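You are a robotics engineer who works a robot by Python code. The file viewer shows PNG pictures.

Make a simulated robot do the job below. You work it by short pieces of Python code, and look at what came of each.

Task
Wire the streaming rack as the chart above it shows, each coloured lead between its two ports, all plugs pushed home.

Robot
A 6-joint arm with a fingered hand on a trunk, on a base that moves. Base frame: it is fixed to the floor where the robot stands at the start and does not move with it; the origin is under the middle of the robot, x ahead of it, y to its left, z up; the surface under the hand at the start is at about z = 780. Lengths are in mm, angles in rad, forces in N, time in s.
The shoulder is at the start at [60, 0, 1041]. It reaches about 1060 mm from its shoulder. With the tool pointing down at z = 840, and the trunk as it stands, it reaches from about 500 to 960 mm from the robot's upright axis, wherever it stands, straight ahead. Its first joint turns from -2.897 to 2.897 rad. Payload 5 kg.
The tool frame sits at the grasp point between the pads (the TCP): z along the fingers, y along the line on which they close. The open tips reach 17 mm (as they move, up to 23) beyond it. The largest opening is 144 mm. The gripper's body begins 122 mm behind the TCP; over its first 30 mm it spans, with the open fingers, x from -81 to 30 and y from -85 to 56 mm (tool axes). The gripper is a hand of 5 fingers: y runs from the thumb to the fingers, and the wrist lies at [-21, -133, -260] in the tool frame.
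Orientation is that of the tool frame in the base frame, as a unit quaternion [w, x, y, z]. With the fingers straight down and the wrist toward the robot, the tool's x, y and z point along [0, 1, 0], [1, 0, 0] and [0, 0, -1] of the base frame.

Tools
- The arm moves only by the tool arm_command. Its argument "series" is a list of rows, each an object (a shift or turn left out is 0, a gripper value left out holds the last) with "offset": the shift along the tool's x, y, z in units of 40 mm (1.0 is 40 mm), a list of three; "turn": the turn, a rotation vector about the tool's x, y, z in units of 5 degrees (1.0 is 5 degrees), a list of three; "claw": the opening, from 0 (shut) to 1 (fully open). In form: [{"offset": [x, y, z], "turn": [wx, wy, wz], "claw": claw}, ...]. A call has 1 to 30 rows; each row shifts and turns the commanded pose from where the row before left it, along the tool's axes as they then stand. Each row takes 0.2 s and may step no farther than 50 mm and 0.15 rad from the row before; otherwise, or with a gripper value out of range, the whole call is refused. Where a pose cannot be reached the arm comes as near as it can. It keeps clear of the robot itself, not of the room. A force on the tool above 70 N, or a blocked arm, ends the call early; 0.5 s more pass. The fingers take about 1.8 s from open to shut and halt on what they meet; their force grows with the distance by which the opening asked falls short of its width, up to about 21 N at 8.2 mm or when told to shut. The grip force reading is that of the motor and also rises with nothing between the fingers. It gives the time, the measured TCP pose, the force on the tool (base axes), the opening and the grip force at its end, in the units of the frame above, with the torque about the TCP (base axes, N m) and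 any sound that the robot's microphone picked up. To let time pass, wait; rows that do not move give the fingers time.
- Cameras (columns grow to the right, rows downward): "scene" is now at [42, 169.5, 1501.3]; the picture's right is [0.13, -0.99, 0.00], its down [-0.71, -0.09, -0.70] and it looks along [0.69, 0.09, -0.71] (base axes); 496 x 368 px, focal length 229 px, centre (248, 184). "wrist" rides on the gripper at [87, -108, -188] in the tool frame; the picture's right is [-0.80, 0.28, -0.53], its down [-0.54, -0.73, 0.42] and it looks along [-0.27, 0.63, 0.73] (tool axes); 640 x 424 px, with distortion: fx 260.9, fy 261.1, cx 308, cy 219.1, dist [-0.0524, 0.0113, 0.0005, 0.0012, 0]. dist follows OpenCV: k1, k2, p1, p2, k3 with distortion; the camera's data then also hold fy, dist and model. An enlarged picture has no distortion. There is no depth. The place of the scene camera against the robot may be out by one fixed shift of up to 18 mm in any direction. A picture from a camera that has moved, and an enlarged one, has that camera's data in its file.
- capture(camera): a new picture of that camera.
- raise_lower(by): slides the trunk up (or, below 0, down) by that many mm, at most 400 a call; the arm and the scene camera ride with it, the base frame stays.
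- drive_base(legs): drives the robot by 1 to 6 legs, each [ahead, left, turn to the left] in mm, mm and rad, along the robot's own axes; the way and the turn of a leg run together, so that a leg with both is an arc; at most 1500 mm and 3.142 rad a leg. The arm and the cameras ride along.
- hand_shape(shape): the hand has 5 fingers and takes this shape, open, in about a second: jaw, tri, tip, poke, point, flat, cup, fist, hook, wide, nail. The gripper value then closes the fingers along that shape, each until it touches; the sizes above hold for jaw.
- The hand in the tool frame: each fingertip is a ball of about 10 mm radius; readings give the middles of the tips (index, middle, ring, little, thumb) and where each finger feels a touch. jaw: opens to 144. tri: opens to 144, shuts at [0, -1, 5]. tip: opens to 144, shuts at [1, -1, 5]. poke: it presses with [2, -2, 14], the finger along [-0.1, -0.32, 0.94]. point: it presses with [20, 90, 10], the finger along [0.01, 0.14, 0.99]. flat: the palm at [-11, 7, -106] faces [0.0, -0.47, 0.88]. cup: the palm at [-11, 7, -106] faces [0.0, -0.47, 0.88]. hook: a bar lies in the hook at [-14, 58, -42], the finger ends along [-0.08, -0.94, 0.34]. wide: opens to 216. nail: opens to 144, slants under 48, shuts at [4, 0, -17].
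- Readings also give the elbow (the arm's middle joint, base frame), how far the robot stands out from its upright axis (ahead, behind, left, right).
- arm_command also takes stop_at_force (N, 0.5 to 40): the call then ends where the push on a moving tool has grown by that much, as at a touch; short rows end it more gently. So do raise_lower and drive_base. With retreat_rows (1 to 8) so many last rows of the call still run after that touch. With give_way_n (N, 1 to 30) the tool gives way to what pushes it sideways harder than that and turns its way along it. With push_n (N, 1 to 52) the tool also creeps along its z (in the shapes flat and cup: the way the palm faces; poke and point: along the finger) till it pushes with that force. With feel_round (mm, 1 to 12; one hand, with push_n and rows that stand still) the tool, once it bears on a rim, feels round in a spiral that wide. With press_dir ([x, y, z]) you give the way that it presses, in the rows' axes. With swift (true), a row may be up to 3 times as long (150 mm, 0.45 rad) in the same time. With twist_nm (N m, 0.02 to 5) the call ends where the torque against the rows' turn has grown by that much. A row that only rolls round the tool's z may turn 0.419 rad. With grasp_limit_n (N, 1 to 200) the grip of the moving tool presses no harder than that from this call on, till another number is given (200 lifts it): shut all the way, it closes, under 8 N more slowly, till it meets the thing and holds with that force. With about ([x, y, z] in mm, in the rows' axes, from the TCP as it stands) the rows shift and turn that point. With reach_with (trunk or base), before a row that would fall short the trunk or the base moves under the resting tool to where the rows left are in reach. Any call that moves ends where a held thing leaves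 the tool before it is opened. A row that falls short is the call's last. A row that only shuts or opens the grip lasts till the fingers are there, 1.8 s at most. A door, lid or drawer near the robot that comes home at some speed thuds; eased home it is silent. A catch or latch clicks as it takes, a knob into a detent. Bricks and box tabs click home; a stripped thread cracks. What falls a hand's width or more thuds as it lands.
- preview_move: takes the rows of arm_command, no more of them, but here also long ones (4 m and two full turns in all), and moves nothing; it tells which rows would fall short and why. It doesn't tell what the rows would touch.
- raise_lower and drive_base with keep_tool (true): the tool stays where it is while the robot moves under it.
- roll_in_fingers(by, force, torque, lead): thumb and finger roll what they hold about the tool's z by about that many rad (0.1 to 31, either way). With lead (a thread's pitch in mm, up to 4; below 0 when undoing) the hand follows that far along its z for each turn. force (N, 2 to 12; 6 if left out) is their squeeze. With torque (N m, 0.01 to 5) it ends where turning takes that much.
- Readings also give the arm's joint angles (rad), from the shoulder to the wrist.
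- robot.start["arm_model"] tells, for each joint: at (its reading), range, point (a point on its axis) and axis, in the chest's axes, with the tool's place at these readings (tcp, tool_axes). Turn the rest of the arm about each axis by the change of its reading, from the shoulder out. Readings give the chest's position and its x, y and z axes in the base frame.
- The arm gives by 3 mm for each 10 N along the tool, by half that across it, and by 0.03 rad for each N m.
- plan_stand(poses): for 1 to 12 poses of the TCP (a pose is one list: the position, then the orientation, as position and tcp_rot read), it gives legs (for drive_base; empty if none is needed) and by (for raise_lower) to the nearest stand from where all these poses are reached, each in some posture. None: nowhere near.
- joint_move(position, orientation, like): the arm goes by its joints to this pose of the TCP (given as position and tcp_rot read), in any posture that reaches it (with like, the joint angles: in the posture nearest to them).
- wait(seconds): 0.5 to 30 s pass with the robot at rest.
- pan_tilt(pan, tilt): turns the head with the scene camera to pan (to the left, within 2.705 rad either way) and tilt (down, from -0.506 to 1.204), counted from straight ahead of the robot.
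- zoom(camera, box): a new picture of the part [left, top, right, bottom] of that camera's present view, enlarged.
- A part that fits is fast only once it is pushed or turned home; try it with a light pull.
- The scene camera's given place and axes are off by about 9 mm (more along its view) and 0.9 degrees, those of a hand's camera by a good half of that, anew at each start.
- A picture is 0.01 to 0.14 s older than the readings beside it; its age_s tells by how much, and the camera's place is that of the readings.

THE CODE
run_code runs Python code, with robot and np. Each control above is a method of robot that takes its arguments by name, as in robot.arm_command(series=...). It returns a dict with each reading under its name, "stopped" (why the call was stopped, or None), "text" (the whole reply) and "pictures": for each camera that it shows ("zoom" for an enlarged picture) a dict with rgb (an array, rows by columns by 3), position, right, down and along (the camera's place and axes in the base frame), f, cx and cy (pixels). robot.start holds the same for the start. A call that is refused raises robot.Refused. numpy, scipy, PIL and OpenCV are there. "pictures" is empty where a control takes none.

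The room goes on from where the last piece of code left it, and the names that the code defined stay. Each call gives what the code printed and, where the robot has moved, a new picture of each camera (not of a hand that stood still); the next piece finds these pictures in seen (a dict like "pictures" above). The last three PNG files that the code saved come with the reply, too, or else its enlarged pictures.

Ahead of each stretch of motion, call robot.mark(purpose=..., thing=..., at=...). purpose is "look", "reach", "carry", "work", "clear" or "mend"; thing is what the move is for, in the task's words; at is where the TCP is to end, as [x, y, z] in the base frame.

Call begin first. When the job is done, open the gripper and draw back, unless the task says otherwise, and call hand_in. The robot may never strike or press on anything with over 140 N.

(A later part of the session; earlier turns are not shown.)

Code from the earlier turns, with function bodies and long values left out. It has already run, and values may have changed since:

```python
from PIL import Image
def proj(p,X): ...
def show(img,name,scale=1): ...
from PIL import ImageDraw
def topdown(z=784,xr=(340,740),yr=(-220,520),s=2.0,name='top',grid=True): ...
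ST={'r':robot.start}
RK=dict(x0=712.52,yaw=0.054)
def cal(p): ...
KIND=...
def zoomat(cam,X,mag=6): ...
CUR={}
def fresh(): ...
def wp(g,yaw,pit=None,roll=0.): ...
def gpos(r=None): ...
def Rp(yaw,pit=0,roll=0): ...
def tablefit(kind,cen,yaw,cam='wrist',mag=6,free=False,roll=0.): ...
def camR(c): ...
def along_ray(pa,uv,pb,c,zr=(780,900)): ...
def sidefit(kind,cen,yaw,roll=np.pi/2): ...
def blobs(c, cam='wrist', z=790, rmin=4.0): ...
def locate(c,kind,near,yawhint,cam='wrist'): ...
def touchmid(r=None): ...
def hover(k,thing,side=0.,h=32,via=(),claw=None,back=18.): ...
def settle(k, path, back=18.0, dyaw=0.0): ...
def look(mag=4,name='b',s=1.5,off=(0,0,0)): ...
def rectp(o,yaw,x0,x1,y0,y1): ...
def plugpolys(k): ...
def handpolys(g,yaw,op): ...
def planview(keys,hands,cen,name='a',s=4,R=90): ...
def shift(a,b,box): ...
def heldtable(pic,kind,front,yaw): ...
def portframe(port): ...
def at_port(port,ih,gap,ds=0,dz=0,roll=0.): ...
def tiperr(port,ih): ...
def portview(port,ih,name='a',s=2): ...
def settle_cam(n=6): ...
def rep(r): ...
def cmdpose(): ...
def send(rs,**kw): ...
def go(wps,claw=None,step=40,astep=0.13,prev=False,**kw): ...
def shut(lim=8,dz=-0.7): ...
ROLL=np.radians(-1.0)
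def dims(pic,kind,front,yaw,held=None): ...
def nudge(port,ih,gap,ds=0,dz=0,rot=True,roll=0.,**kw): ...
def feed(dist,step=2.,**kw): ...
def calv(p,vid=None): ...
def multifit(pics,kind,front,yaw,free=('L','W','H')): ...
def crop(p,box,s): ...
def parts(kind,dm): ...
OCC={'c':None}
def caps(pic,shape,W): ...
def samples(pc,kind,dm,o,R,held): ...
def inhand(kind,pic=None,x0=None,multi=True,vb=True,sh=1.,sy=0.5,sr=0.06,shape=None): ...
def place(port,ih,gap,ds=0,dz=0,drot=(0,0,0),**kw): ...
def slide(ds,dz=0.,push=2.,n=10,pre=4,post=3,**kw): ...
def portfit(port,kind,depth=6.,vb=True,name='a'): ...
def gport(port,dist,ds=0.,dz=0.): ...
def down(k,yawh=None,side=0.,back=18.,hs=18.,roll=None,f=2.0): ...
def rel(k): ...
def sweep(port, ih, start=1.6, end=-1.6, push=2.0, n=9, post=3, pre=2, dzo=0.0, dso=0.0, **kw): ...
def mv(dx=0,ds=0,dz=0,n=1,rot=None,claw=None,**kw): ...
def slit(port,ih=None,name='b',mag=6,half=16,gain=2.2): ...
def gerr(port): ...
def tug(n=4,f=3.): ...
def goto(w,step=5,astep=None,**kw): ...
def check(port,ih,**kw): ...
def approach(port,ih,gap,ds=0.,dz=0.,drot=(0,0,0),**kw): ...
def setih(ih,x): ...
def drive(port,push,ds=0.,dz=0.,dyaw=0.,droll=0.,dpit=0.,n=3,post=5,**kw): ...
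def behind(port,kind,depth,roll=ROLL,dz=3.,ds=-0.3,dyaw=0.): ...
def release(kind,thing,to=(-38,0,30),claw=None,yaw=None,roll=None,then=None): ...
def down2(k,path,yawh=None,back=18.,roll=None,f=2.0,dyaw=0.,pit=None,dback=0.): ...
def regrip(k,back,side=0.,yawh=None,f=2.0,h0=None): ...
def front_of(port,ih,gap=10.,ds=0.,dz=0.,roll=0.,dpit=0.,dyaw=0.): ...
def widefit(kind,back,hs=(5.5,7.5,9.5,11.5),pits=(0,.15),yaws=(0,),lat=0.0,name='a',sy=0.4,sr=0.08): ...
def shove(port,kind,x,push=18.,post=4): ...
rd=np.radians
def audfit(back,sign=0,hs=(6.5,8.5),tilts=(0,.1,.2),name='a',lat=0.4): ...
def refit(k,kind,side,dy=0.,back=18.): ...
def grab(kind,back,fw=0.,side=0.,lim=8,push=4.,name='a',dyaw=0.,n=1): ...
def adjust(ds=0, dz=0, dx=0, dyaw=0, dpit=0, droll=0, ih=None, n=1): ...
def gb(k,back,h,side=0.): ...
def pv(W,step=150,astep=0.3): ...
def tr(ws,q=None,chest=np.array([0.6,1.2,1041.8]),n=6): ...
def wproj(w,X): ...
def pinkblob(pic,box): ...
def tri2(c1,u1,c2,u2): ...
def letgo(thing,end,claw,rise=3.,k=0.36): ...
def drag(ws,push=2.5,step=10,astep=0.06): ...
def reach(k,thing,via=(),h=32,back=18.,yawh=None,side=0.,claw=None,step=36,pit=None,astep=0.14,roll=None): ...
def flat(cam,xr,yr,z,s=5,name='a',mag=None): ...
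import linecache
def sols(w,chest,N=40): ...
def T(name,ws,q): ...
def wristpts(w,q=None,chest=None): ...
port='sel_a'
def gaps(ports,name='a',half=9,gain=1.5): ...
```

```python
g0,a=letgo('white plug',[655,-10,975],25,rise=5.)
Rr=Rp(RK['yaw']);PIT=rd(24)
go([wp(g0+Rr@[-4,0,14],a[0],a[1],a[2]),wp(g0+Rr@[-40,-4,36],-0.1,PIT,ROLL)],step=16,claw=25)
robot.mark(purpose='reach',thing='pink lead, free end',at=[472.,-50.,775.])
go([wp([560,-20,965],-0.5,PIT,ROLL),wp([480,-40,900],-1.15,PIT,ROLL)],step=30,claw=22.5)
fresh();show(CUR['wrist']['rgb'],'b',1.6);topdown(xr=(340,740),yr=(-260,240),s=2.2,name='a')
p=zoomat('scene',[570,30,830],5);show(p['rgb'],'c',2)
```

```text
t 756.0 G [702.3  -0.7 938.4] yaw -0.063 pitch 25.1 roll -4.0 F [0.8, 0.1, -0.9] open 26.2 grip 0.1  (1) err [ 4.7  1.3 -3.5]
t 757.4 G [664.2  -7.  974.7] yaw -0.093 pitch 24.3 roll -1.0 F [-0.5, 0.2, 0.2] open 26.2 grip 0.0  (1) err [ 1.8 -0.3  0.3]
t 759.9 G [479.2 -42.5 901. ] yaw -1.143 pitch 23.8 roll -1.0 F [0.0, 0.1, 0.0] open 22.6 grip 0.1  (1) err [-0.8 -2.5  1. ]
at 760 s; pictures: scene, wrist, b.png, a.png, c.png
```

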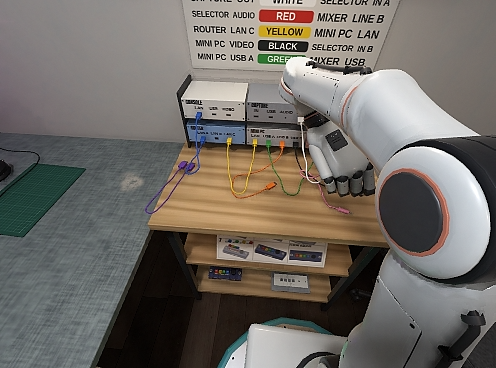

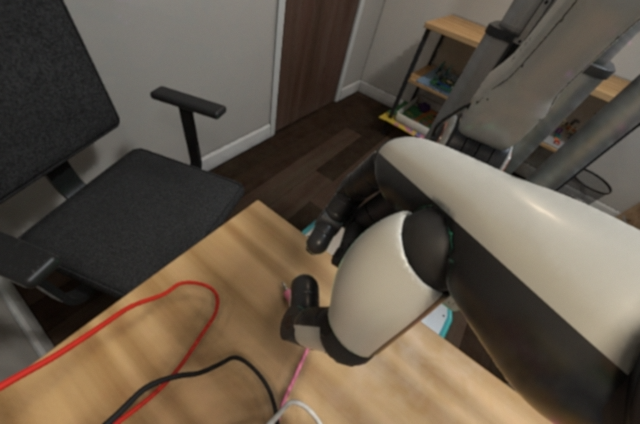

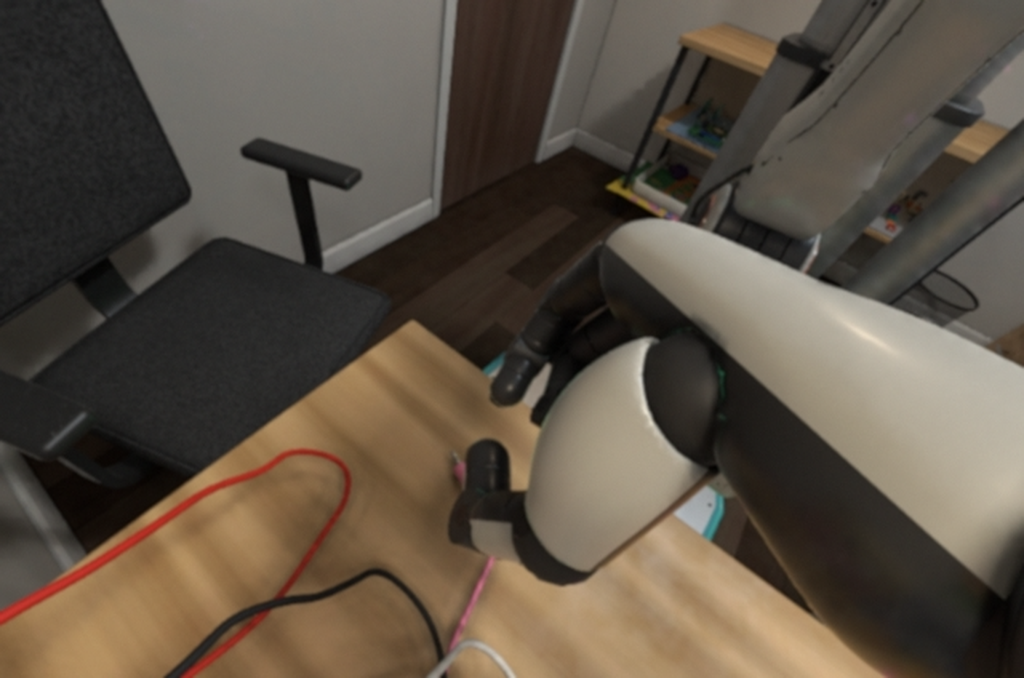

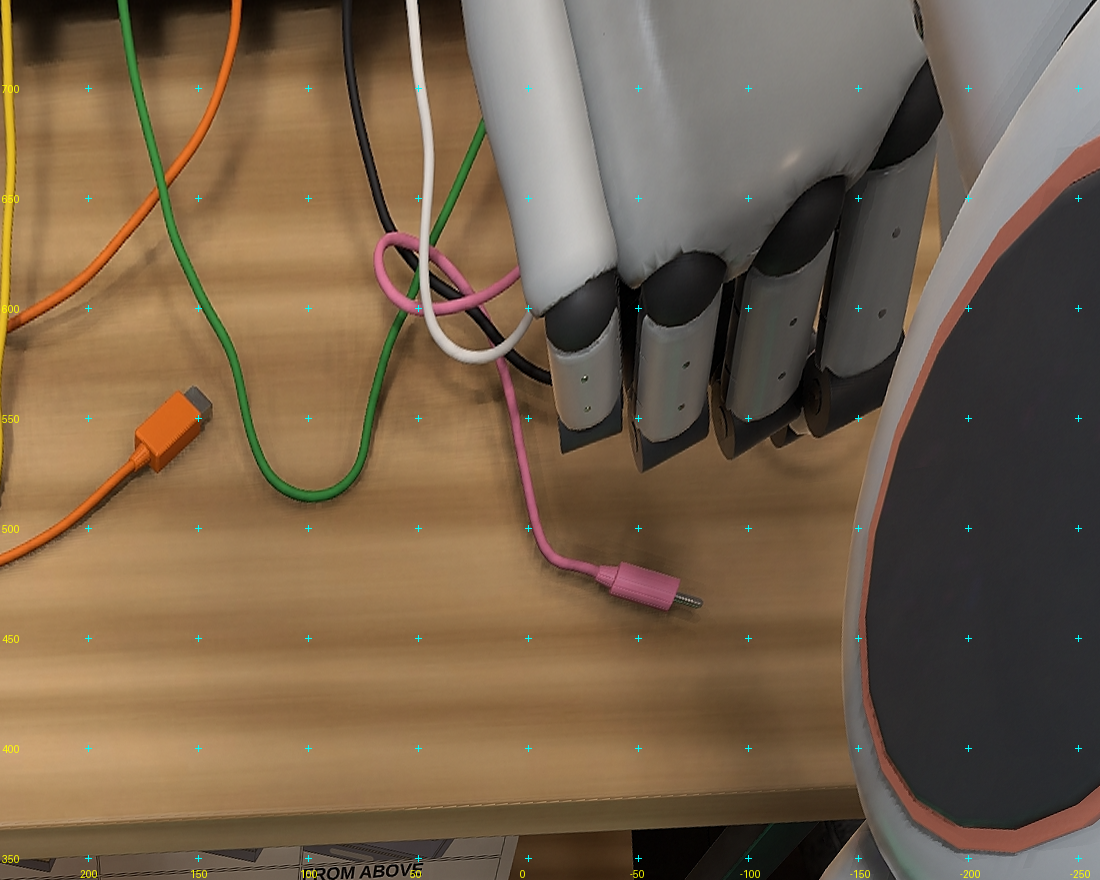

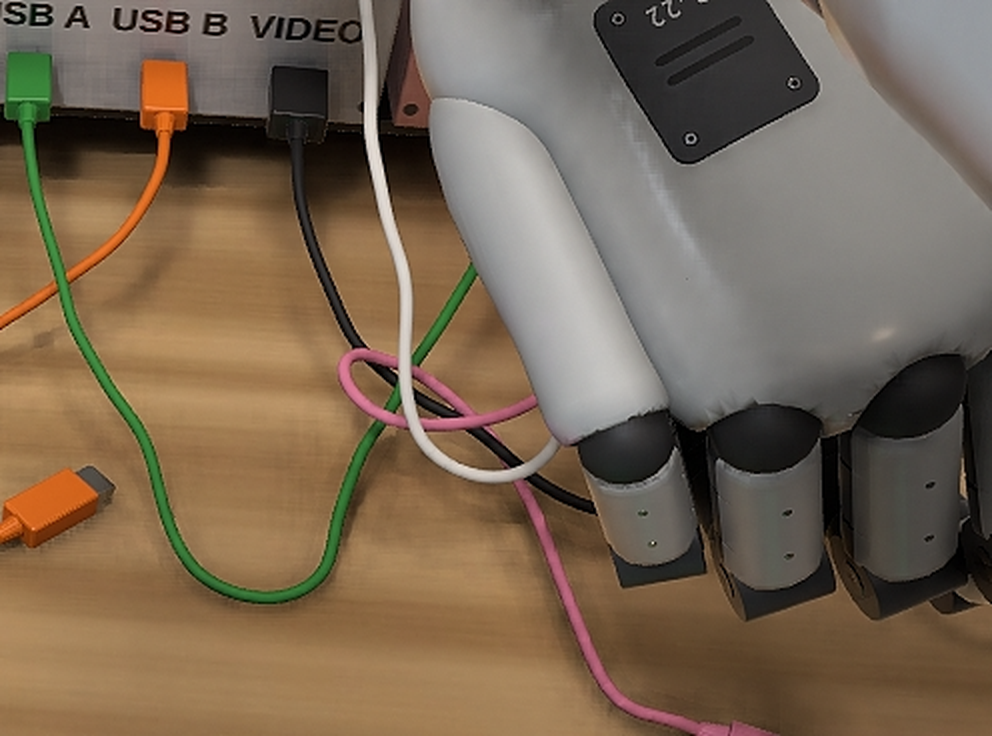

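```python
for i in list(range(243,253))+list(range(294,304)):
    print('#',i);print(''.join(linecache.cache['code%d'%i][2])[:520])
qc=np.array(ST['r']['joint angles']);ch=np.array(ST['r']['chest position'])
for pit in (18,22,26): print(pit,wristpts(wp([476,-46,791],-1.87,rd(pit),ROLL)))
```

```text
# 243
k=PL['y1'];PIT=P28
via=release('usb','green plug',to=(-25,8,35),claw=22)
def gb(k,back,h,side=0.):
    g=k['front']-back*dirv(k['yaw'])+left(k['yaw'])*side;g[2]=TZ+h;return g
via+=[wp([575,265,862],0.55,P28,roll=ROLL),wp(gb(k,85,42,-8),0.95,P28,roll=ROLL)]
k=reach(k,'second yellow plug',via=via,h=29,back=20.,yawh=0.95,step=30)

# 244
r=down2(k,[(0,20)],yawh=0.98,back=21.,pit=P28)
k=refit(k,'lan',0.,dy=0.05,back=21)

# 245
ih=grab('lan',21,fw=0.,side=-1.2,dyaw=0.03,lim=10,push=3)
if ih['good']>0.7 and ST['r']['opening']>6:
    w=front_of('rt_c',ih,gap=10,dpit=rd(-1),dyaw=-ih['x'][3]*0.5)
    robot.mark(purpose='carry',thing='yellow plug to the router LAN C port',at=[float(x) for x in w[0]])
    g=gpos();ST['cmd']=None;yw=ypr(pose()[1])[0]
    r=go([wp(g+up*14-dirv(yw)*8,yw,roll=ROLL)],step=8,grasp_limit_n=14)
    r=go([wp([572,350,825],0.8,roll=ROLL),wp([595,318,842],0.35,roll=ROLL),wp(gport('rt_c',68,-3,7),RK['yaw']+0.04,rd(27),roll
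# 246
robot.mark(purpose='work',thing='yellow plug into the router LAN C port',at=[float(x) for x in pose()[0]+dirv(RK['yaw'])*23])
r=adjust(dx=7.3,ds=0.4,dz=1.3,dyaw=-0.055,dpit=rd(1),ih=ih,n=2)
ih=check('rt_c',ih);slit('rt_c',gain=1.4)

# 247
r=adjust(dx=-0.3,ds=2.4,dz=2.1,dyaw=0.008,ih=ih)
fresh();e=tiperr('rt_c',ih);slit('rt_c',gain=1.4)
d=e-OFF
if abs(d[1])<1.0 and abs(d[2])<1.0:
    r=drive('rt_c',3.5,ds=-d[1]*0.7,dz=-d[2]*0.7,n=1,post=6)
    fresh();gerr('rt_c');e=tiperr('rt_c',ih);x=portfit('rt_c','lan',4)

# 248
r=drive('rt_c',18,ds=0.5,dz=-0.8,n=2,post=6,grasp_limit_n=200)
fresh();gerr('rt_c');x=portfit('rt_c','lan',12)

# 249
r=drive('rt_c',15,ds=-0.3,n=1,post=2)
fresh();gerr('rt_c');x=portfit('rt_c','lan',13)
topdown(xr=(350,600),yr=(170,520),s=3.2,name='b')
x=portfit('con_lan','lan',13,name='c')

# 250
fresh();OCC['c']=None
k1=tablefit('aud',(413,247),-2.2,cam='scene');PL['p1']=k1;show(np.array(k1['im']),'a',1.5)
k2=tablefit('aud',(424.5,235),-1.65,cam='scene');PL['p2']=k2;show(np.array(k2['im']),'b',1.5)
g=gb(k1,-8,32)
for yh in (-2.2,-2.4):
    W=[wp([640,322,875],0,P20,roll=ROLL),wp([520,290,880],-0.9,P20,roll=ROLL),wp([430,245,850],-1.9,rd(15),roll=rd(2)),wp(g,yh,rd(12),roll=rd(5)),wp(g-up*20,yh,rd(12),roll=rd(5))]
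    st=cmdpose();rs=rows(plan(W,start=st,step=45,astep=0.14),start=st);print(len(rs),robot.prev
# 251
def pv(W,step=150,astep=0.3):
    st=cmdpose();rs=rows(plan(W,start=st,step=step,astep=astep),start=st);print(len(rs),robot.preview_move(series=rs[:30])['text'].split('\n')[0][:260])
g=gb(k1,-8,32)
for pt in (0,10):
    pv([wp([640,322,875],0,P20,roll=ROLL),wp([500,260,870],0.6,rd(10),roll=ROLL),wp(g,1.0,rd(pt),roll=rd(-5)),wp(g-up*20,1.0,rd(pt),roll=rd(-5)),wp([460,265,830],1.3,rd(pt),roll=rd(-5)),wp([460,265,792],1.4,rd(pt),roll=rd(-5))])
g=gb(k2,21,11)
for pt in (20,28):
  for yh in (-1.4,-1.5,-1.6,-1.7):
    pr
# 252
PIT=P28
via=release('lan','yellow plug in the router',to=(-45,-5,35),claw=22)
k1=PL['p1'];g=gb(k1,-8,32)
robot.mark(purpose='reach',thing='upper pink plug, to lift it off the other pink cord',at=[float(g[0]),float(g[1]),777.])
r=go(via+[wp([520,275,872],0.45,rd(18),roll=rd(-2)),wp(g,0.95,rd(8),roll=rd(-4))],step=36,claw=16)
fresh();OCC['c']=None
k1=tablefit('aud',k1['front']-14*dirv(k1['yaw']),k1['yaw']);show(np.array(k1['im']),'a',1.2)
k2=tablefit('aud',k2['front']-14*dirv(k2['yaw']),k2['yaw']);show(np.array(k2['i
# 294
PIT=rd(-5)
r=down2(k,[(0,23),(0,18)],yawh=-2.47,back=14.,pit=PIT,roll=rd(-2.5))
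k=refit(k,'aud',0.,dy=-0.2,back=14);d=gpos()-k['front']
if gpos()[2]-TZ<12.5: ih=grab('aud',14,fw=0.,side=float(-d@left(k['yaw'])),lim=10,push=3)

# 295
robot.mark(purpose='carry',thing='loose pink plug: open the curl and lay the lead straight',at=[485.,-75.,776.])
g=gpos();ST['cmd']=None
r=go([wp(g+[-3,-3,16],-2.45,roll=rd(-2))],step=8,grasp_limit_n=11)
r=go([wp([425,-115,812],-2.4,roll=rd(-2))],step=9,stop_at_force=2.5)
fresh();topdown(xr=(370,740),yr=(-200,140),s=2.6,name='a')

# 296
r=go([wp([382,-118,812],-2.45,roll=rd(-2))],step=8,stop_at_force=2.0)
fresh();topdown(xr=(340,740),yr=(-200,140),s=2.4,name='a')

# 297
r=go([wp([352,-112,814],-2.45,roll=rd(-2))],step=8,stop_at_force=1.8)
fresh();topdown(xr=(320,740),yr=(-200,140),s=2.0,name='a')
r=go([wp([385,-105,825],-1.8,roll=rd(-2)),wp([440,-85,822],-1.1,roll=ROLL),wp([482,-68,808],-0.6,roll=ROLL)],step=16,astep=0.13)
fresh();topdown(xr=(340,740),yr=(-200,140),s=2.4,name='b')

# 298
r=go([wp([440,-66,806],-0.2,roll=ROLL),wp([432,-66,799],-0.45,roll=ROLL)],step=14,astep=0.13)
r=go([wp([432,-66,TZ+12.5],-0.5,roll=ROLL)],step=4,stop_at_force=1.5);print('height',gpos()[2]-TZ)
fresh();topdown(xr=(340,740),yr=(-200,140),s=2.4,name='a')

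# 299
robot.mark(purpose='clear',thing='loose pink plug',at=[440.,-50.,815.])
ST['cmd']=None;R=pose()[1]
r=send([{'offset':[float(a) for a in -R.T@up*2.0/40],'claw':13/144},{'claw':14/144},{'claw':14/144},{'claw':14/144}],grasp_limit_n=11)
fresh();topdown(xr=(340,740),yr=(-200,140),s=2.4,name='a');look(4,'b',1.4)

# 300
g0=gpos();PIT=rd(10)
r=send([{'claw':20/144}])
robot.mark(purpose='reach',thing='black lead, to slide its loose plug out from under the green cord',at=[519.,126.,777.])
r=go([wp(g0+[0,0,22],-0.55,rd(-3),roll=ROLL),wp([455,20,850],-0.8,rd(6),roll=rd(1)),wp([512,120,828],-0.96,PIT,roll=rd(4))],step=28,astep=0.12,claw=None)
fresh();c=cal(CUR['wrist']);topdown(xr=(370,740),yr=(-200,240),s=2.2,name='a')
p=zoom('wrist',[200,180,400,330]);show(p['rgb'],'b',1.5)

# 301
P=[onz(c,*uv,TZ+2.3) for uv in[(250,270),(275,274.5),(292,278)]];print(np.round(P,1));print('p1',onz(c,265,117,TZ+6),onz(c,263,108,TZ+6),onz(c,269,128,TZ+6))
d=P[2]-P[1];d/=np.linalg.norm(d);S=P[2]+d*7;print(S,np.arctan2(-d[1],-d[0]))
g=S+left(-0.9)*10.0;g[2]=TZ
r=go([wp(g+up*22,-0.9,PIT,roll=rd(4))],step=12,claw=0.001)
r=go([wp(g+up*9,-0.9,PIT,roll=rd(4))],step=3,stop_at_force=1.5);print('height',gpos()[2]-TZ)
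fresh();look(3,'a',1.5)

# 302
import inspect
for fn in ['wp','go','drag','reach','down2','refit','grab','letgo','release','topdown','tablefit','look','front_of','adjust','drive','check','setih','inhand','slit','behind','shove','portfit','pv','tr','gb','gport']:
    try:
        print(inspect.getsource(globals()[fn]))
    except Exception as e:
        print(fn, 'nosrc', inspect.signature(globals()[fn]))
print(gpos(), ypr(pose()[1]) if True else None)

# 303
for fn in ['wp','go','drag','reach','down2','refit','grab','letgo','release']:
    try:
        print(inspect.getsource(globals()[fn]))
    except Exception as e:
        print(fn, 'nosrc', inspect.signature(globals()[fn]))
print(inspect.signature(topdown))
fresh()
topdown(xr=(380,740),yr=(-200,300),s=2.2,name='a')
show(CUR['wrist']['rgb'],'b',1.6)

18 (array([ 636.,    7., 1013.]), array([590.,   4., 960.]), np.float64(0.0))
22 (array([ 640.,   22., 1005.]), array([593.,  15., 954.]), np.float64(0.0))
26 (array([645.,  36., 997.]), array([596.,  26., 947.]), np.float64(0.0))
at 760 s; pictures: none, as the robot has not moved
```

```python
PIT=rd(22);OCC['c']=None
k=tablefit('aud',(474,-53),-1.83,cam='scene')
k=reach(k,'pink lead, free end',via=[wp([472,-44,850],-1.55,PIT,ROLL)],h=30,back=21.,yawh=k['yaw']-0.03,step=22,astep=0.12)
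print(ST['r']['stands out']);show(CUR['wrist']['rgb'],'b',1.6)
```

```text
aud front [462.44 -60.87 785.42] yaw -1.888 pitch -0.3 roll 0.0 good 0.98
t 762.1 G [467.4 -42.4 810.2] yaw -1.919 pitch 22.2 roll -1.2 F [-0.2, -0.2, -1.0] open 22.6 grip 0.1  (1) err [-1.7 -1.6  0.5]
aud front [466.66 -64.51 785.48] yaw -1.836 pitch -0.3 roll 0.0 good 0.58
G vs plug: back 21.5 left -5.1 dyaw -0.083
[701.0, 319.0, 319.0, 319.0]
at 762 s; pictures: scene, wrist, a.png, b.png
```

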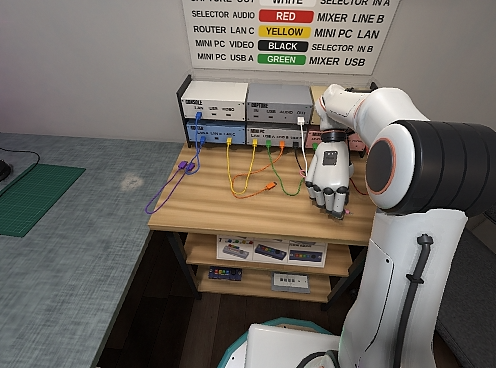

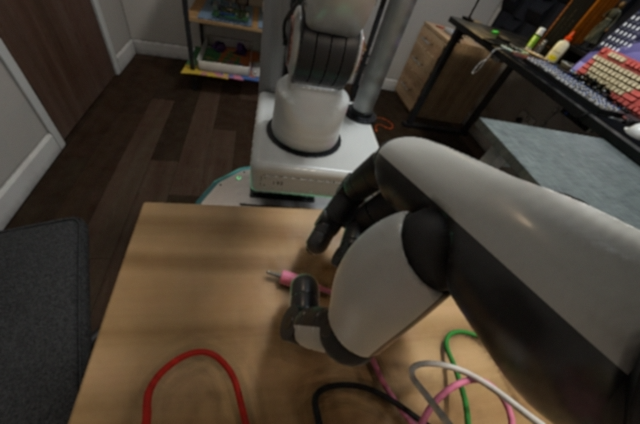

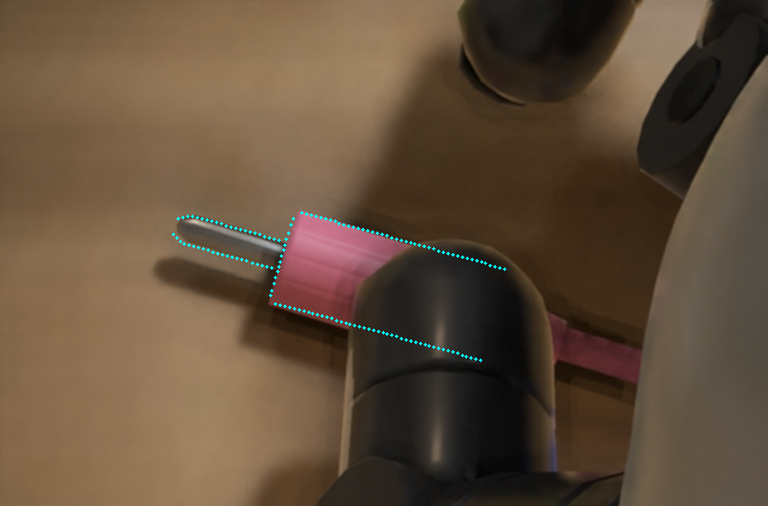

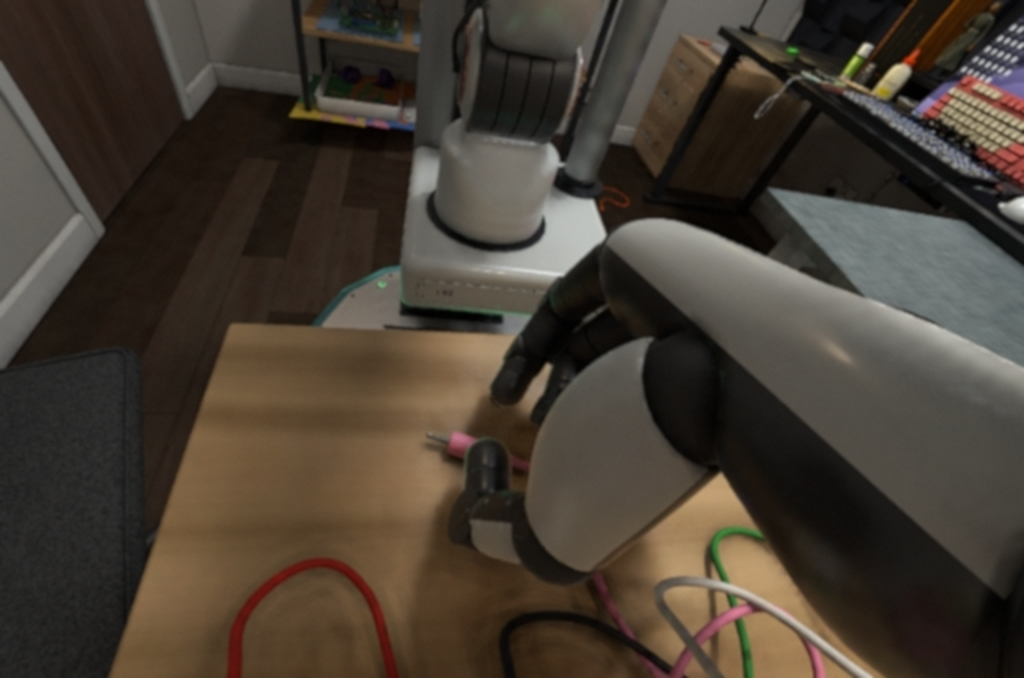

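```python
k['yaw']=-1.885
r=down2(k,[(0,24),(0,19)],yawh=-1.89,back=21.,pit=PIT,f=2.0)
k=refit(k,'aud',0.,dy=0.,back=21.)
```

```text
t 764.0 G [472.  -47.6 791.4] yaw -1.885 pitch 22.0 roll -1.0 F [0.6, -1.0, -0.1] open 22.6 grip 0.0 STOP (1) err 
   > stopped in row 7: the force on the tool changed by as much as was asked
height 11.7
aud front [467.08 -65.88 785.49] yaw -1.850 pitch -0.3 roll 0.0 good 0.74
G vs plug: back 19.0 left -0.3 dyaw -0.035
at 764 s; pictures: scene, wrist, a.png
```

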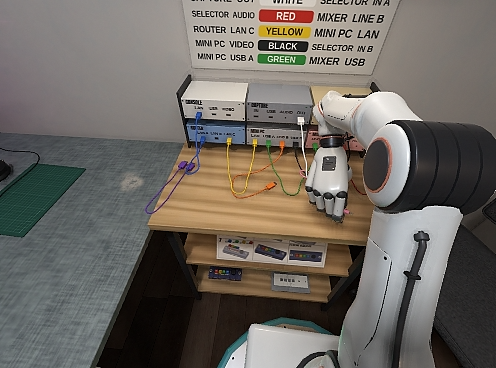

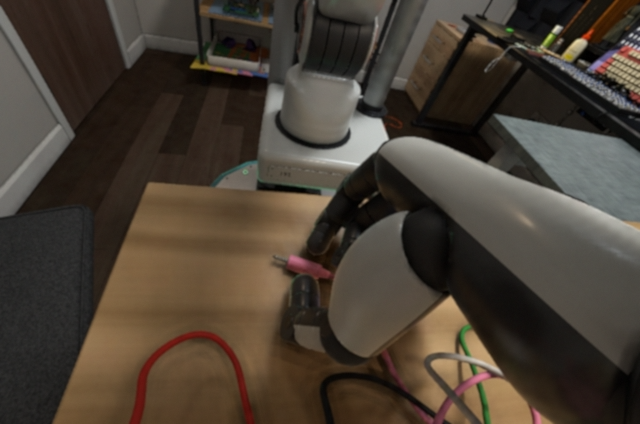

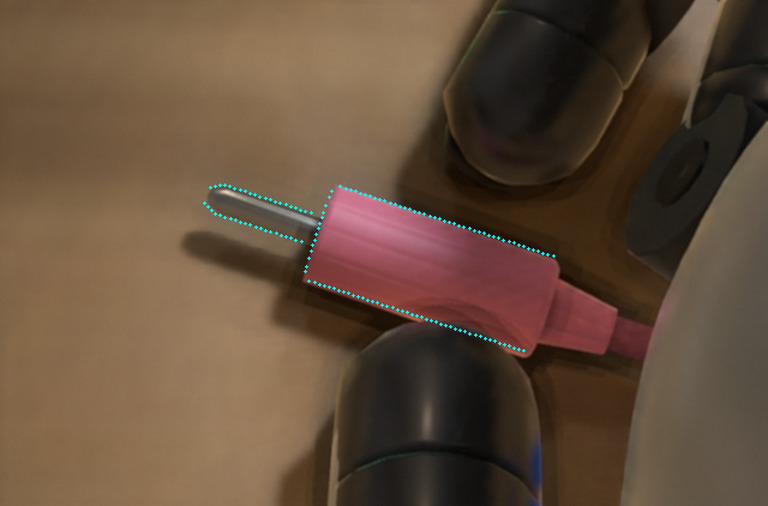

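```python
ST['cmd']=None
ih=grab('aud',21.5,fw=-2.5,side=0.3,lim=10,push=3)
ih=audfit(21.5,hs=(7.,9.),tilts=(0.,.08),name='b')
```

```text
t 765.5 G [474.2 -43.8 790.5] yaw -1.887 pitch 21.9 roll -0.9 F [-0.9, -0.8, 1.3] open 5.3 grip 8.3  (1) err 
   > mean force: [0.4, -0.16, 2.74]
   > touch: [[2.8, 3.9, -10.9], -, -, -, [-0.5, -10.2, -12.0]]
height 10.8 [4.7, 11.7, -14.8] [2.5, -15.8, -17.8]
inhand [-21.52  -0.57   5.09] deg [ 2.59 -4.15  0.97] good 0.84
0.505 [-19.61   0.38   7.  ] [11.3 12.3] face 14.2
0.501 [-21.64   0.38   6.84] [ 3.2 -3.3] face -3.3
0.355 [-21.25   0.44   5.01] [-0.1 -0.1] face -2.1
0.349 [-21.87   0.41   9.12] [-5.7 -4.2] face -8.2
at 766 s; pictures: scene, wrist, a.png, b.png
```

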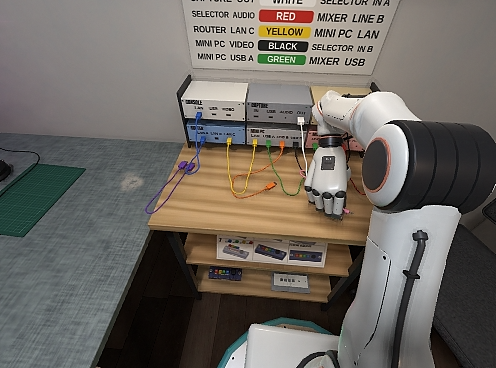

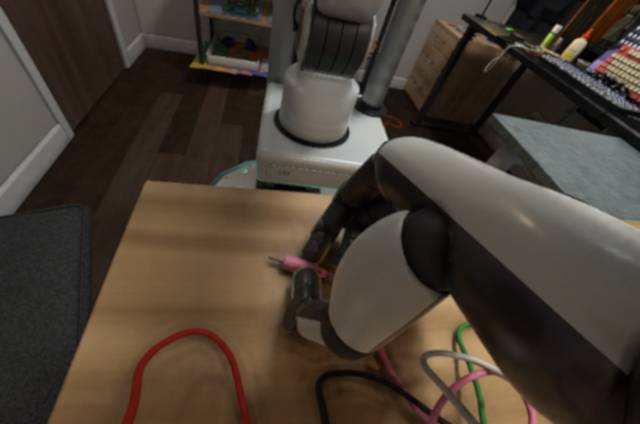

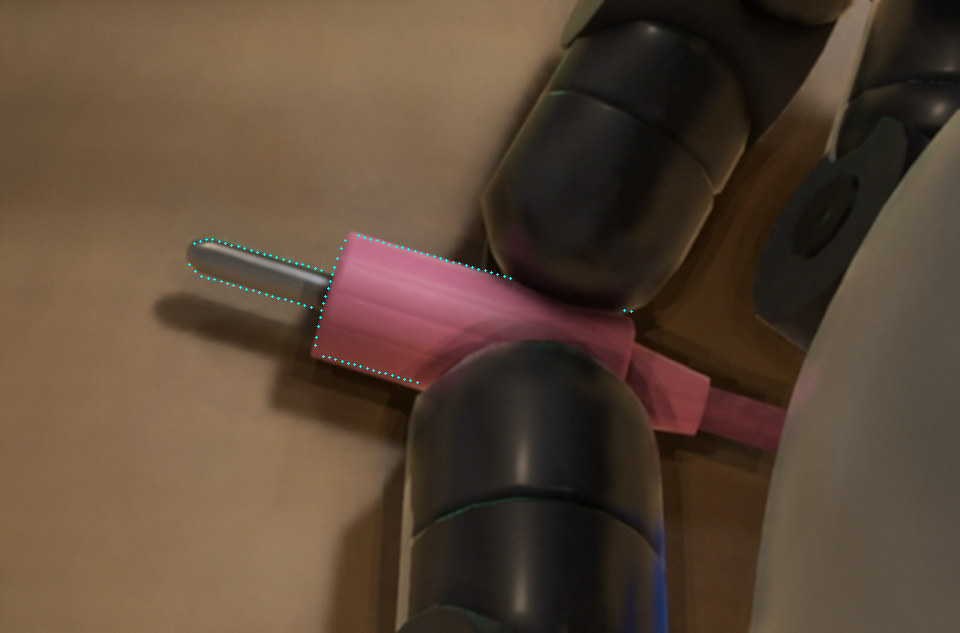

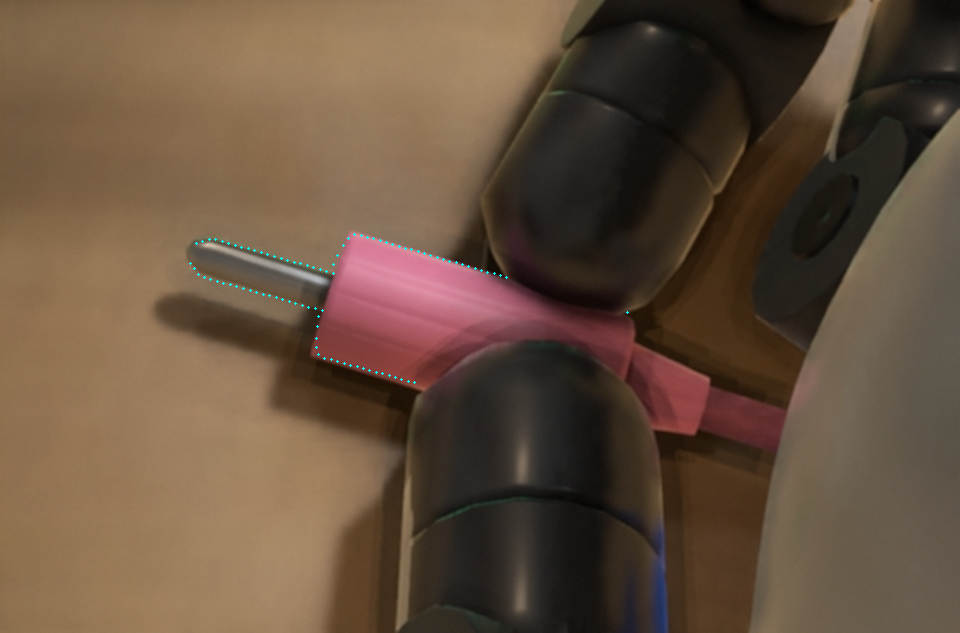

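```python
port='cap_aud';ih=setih(ih,[-21.5,0.3,8.5,0.03,0.0,0]);ST['cmd']=None;g0=gpos()
w=front_of(port,ih,gap=12,roll=rd(-2))
robot.mark(purpose='carry',thing='pink lead to capture AUDIO',at=[float(x) for x in w[0]])
go([wp(g0+[0,0,20],-1.85,PIT,ROLL)],step=8,grasp_limit_n=11)
go([wp([474,0,860],-1.4,PIT,ROLL),wp([484,70,892],-0.85,PIT,ROLL)],step=18,astep=0.11)
fresh();show(CUR['wrist']['rgb'],'b',1.6);p=zoomat('scene',[560,40,830],4);show(p['rgb'],'c',2);look(5,'a',1.2)
```

```text
t 766.8 G [473.5 -43.6 811. ] yaw -1.850 pitch 22.0 roll -1.5 F [0.2, -0.1, 0.2] open 4.7 grip 5.4  (1) err [-0.8  0.3  0.4]
   > touch: [[1.8, 1.9, -12.3], -, -, -, [2.7, -7.2, -11.1]]
t 769.5 G [483.1  69.  890.9] yaw -0.850 pitch 22.1 roll -1.3 F [0.3, -0.8, 0.0] open 2.8 grip 5.3  (1) err [-1.  -1.  -1.1]
   > touch: [[3.7, 2.4, -11.6], -, -, -, [1.3, -6.6, -10.8]]
at 769 s; pictures: scene, wrist, b.png, c.png, a.png
```

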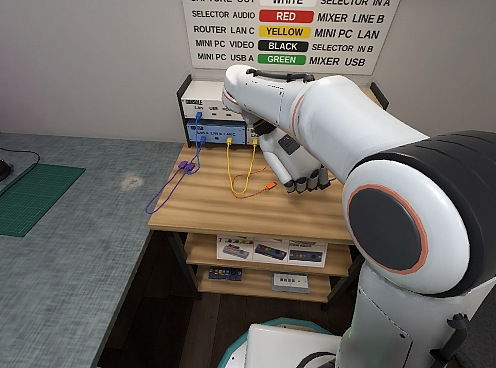

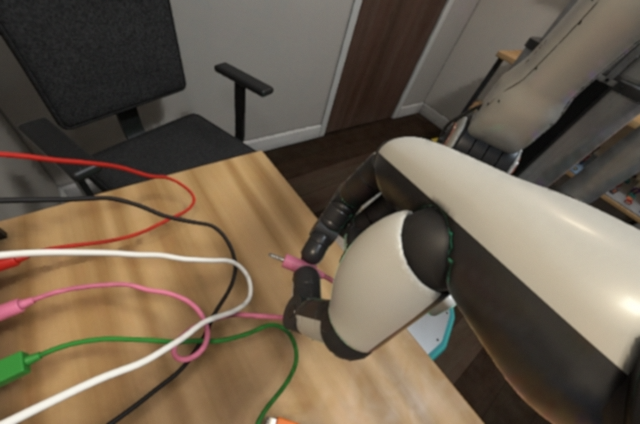

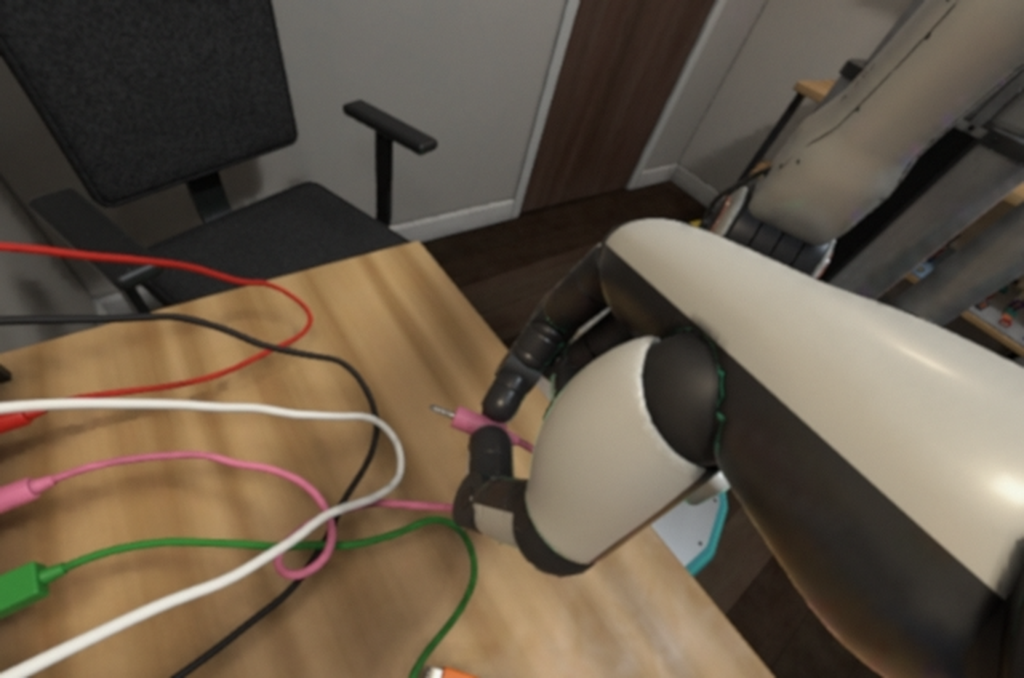

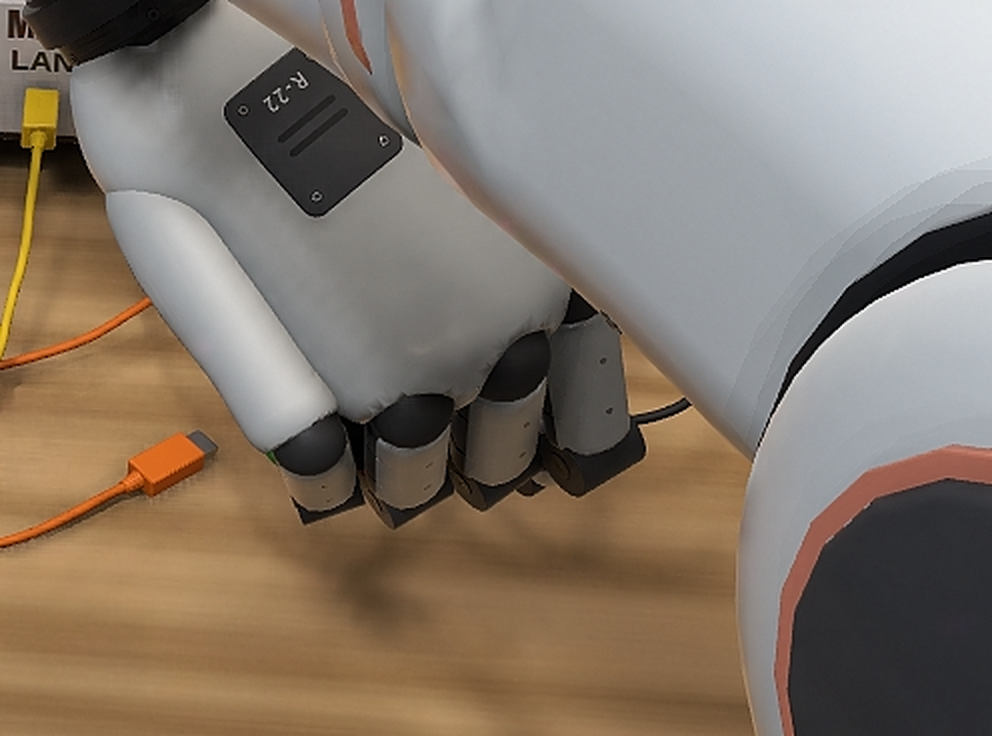

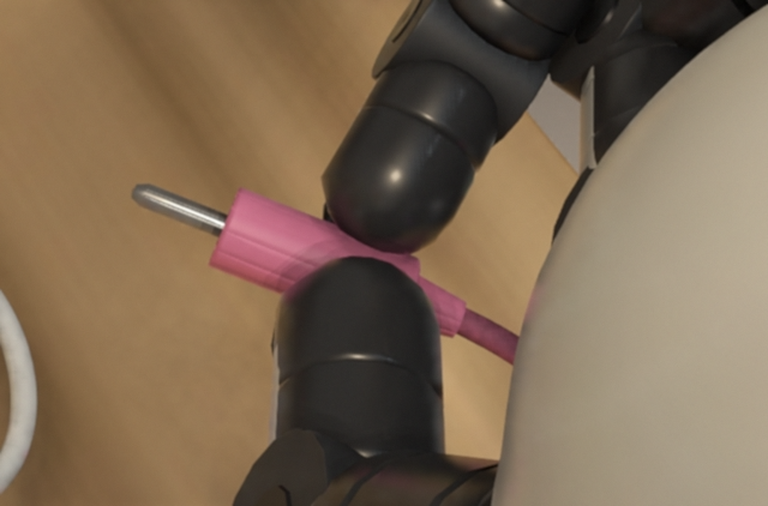

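```python
go([wp([535,120,905],-0.45,PIT,ROLL),wp([600,138,920],-0.05,PIT,ROLL)],step=18,astep=0.11)
fresh();show(CUR['wrist']['rgb'],'b',1.6);p=zoomat('scene',[600,70,850],4);show(p['rgb'],'c',2)
ih=audfit(21.5,hs=(9.3,),tilts=(0.1,.25,.4),name='a')
```

```text
t 772.0 G [600.1 139.8 917.8] yaw -0.050 pitch 22.0 roll -0.9 F [0.1, -0.7, -0.1] open 1.8 grip 4.8  (3) err [ 0.1  1.8 -2.2]
   > touch: [[2.5, 4.4, -9.2], -, -, -, [1.0, -6.4, -9.1]]
0.757 [-21.11   0.36   9.38] [2.3 6.5] face 4.6
0.755 [-21.09   0.36   9.38] [2.3 6.5] face 4.7
0.755 [-21.08   0.36   9.38] [2.3 6.6] face 4.7
0.751 [-21.09   0.35   9.38] [2.4 6.7] face 4.9
at 774 s; pictures: scene, wrist, b.png, c.png, a.png
```

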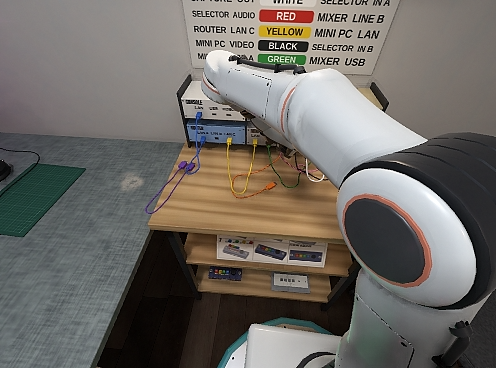

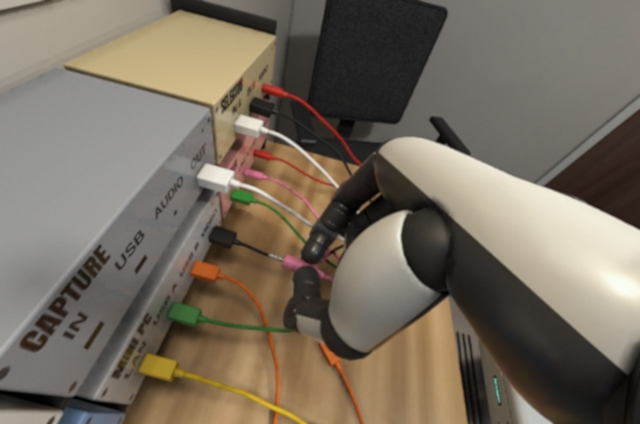

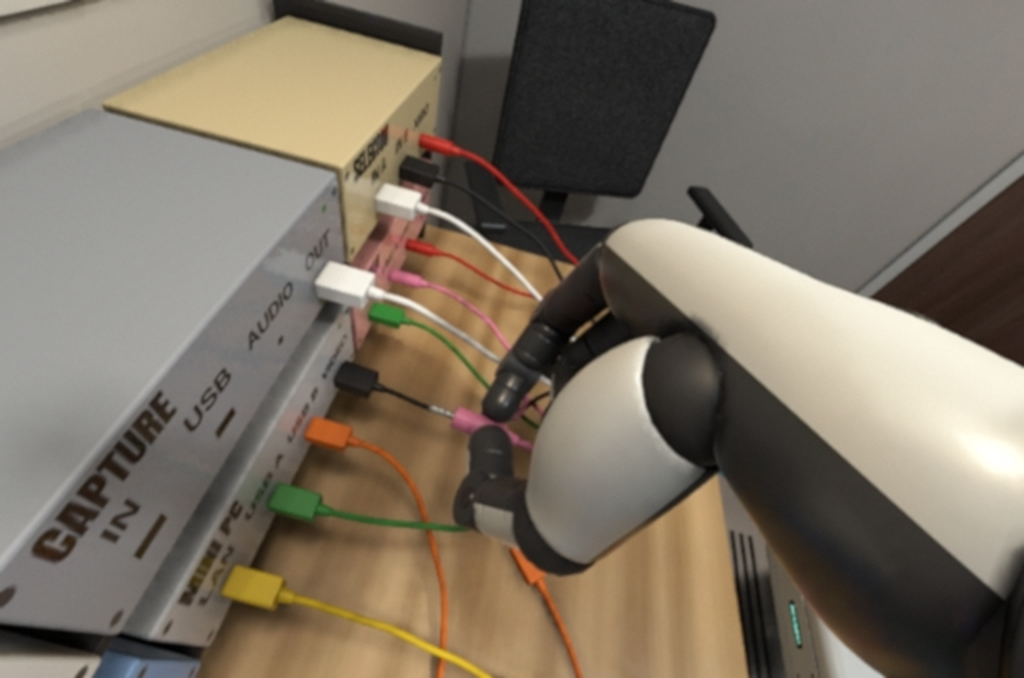

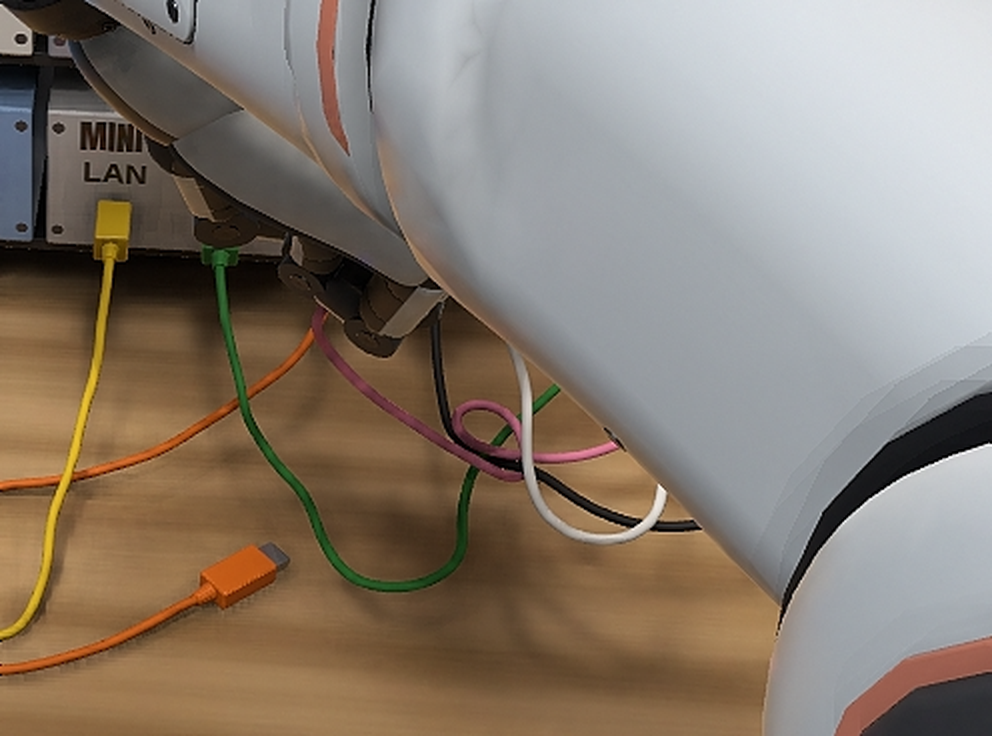

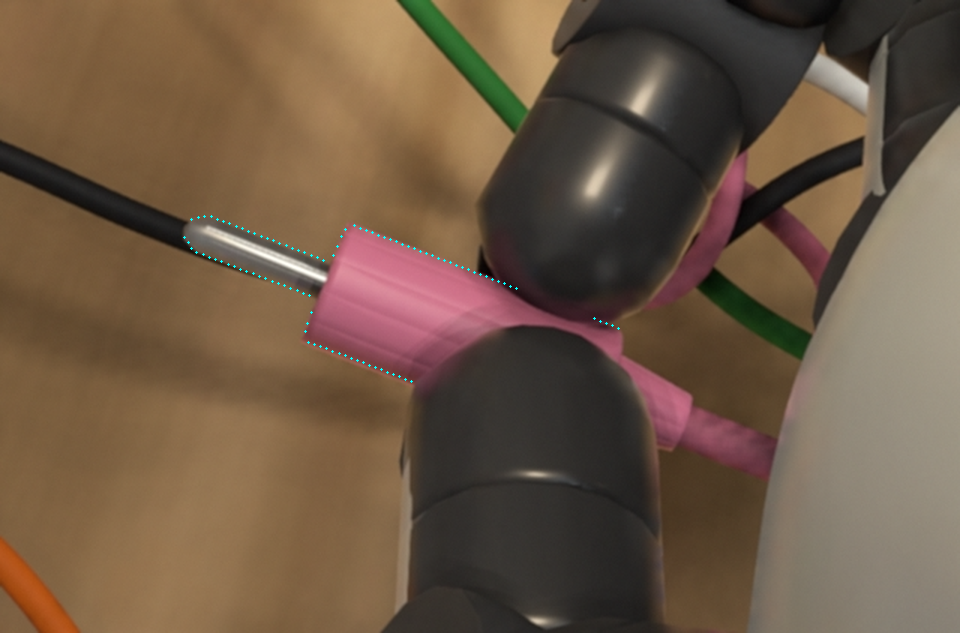

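```python
w=front_of(port,ih,gap=22,dyaw=-rd(2.5),dpit=rd(-5),roll=rd(-1.5))
go([wp(gport(port,80,1,17),-0.01,rd(19),rd(-2)),w],step=14,astep=0.06)
ih=audfit(21.1,hs=(9.4,),tilts=(0.1,.25,.4),name='a');tiperr(port,ih);slit(port,gain=1.6,half=12)
p=zoomat('scene',[600,70,850],4);show(p['rgb'],'c',2)
```

```text
t 775.1 G [658.6 135.  932.9] yaw 0.003 pitch 16.8 roll -2.8 F [-0.2, -0.4, -0.4] open 2.2 grip 5.3  (1) err [ 0.   0.7 -3.9]
   > touch: [[2.4, 2.8, -10.0], -, -, -, [2.4, -7.5, -9.5]]
0.623 [-22.03   0.37   8.7 ] [18.  32.7] face 32.4
0.620 [-22.02   0.37   8.67] [18.2 32.9] face 32.6
0.586 [-20.76   0.3    9.29] [3.6 8.5] face 7.0
0.585 [-20.79   0.31   9.29] [3.5 8.4] face 6.9
tip vs port (in, left, up) [-22.32  10.36  11.71] angles [15.82 26.82 -1.16]
px/mm 37.834920407958975
at 775 s; pictures: scene, wrist, a.png, b.png, c.png
```

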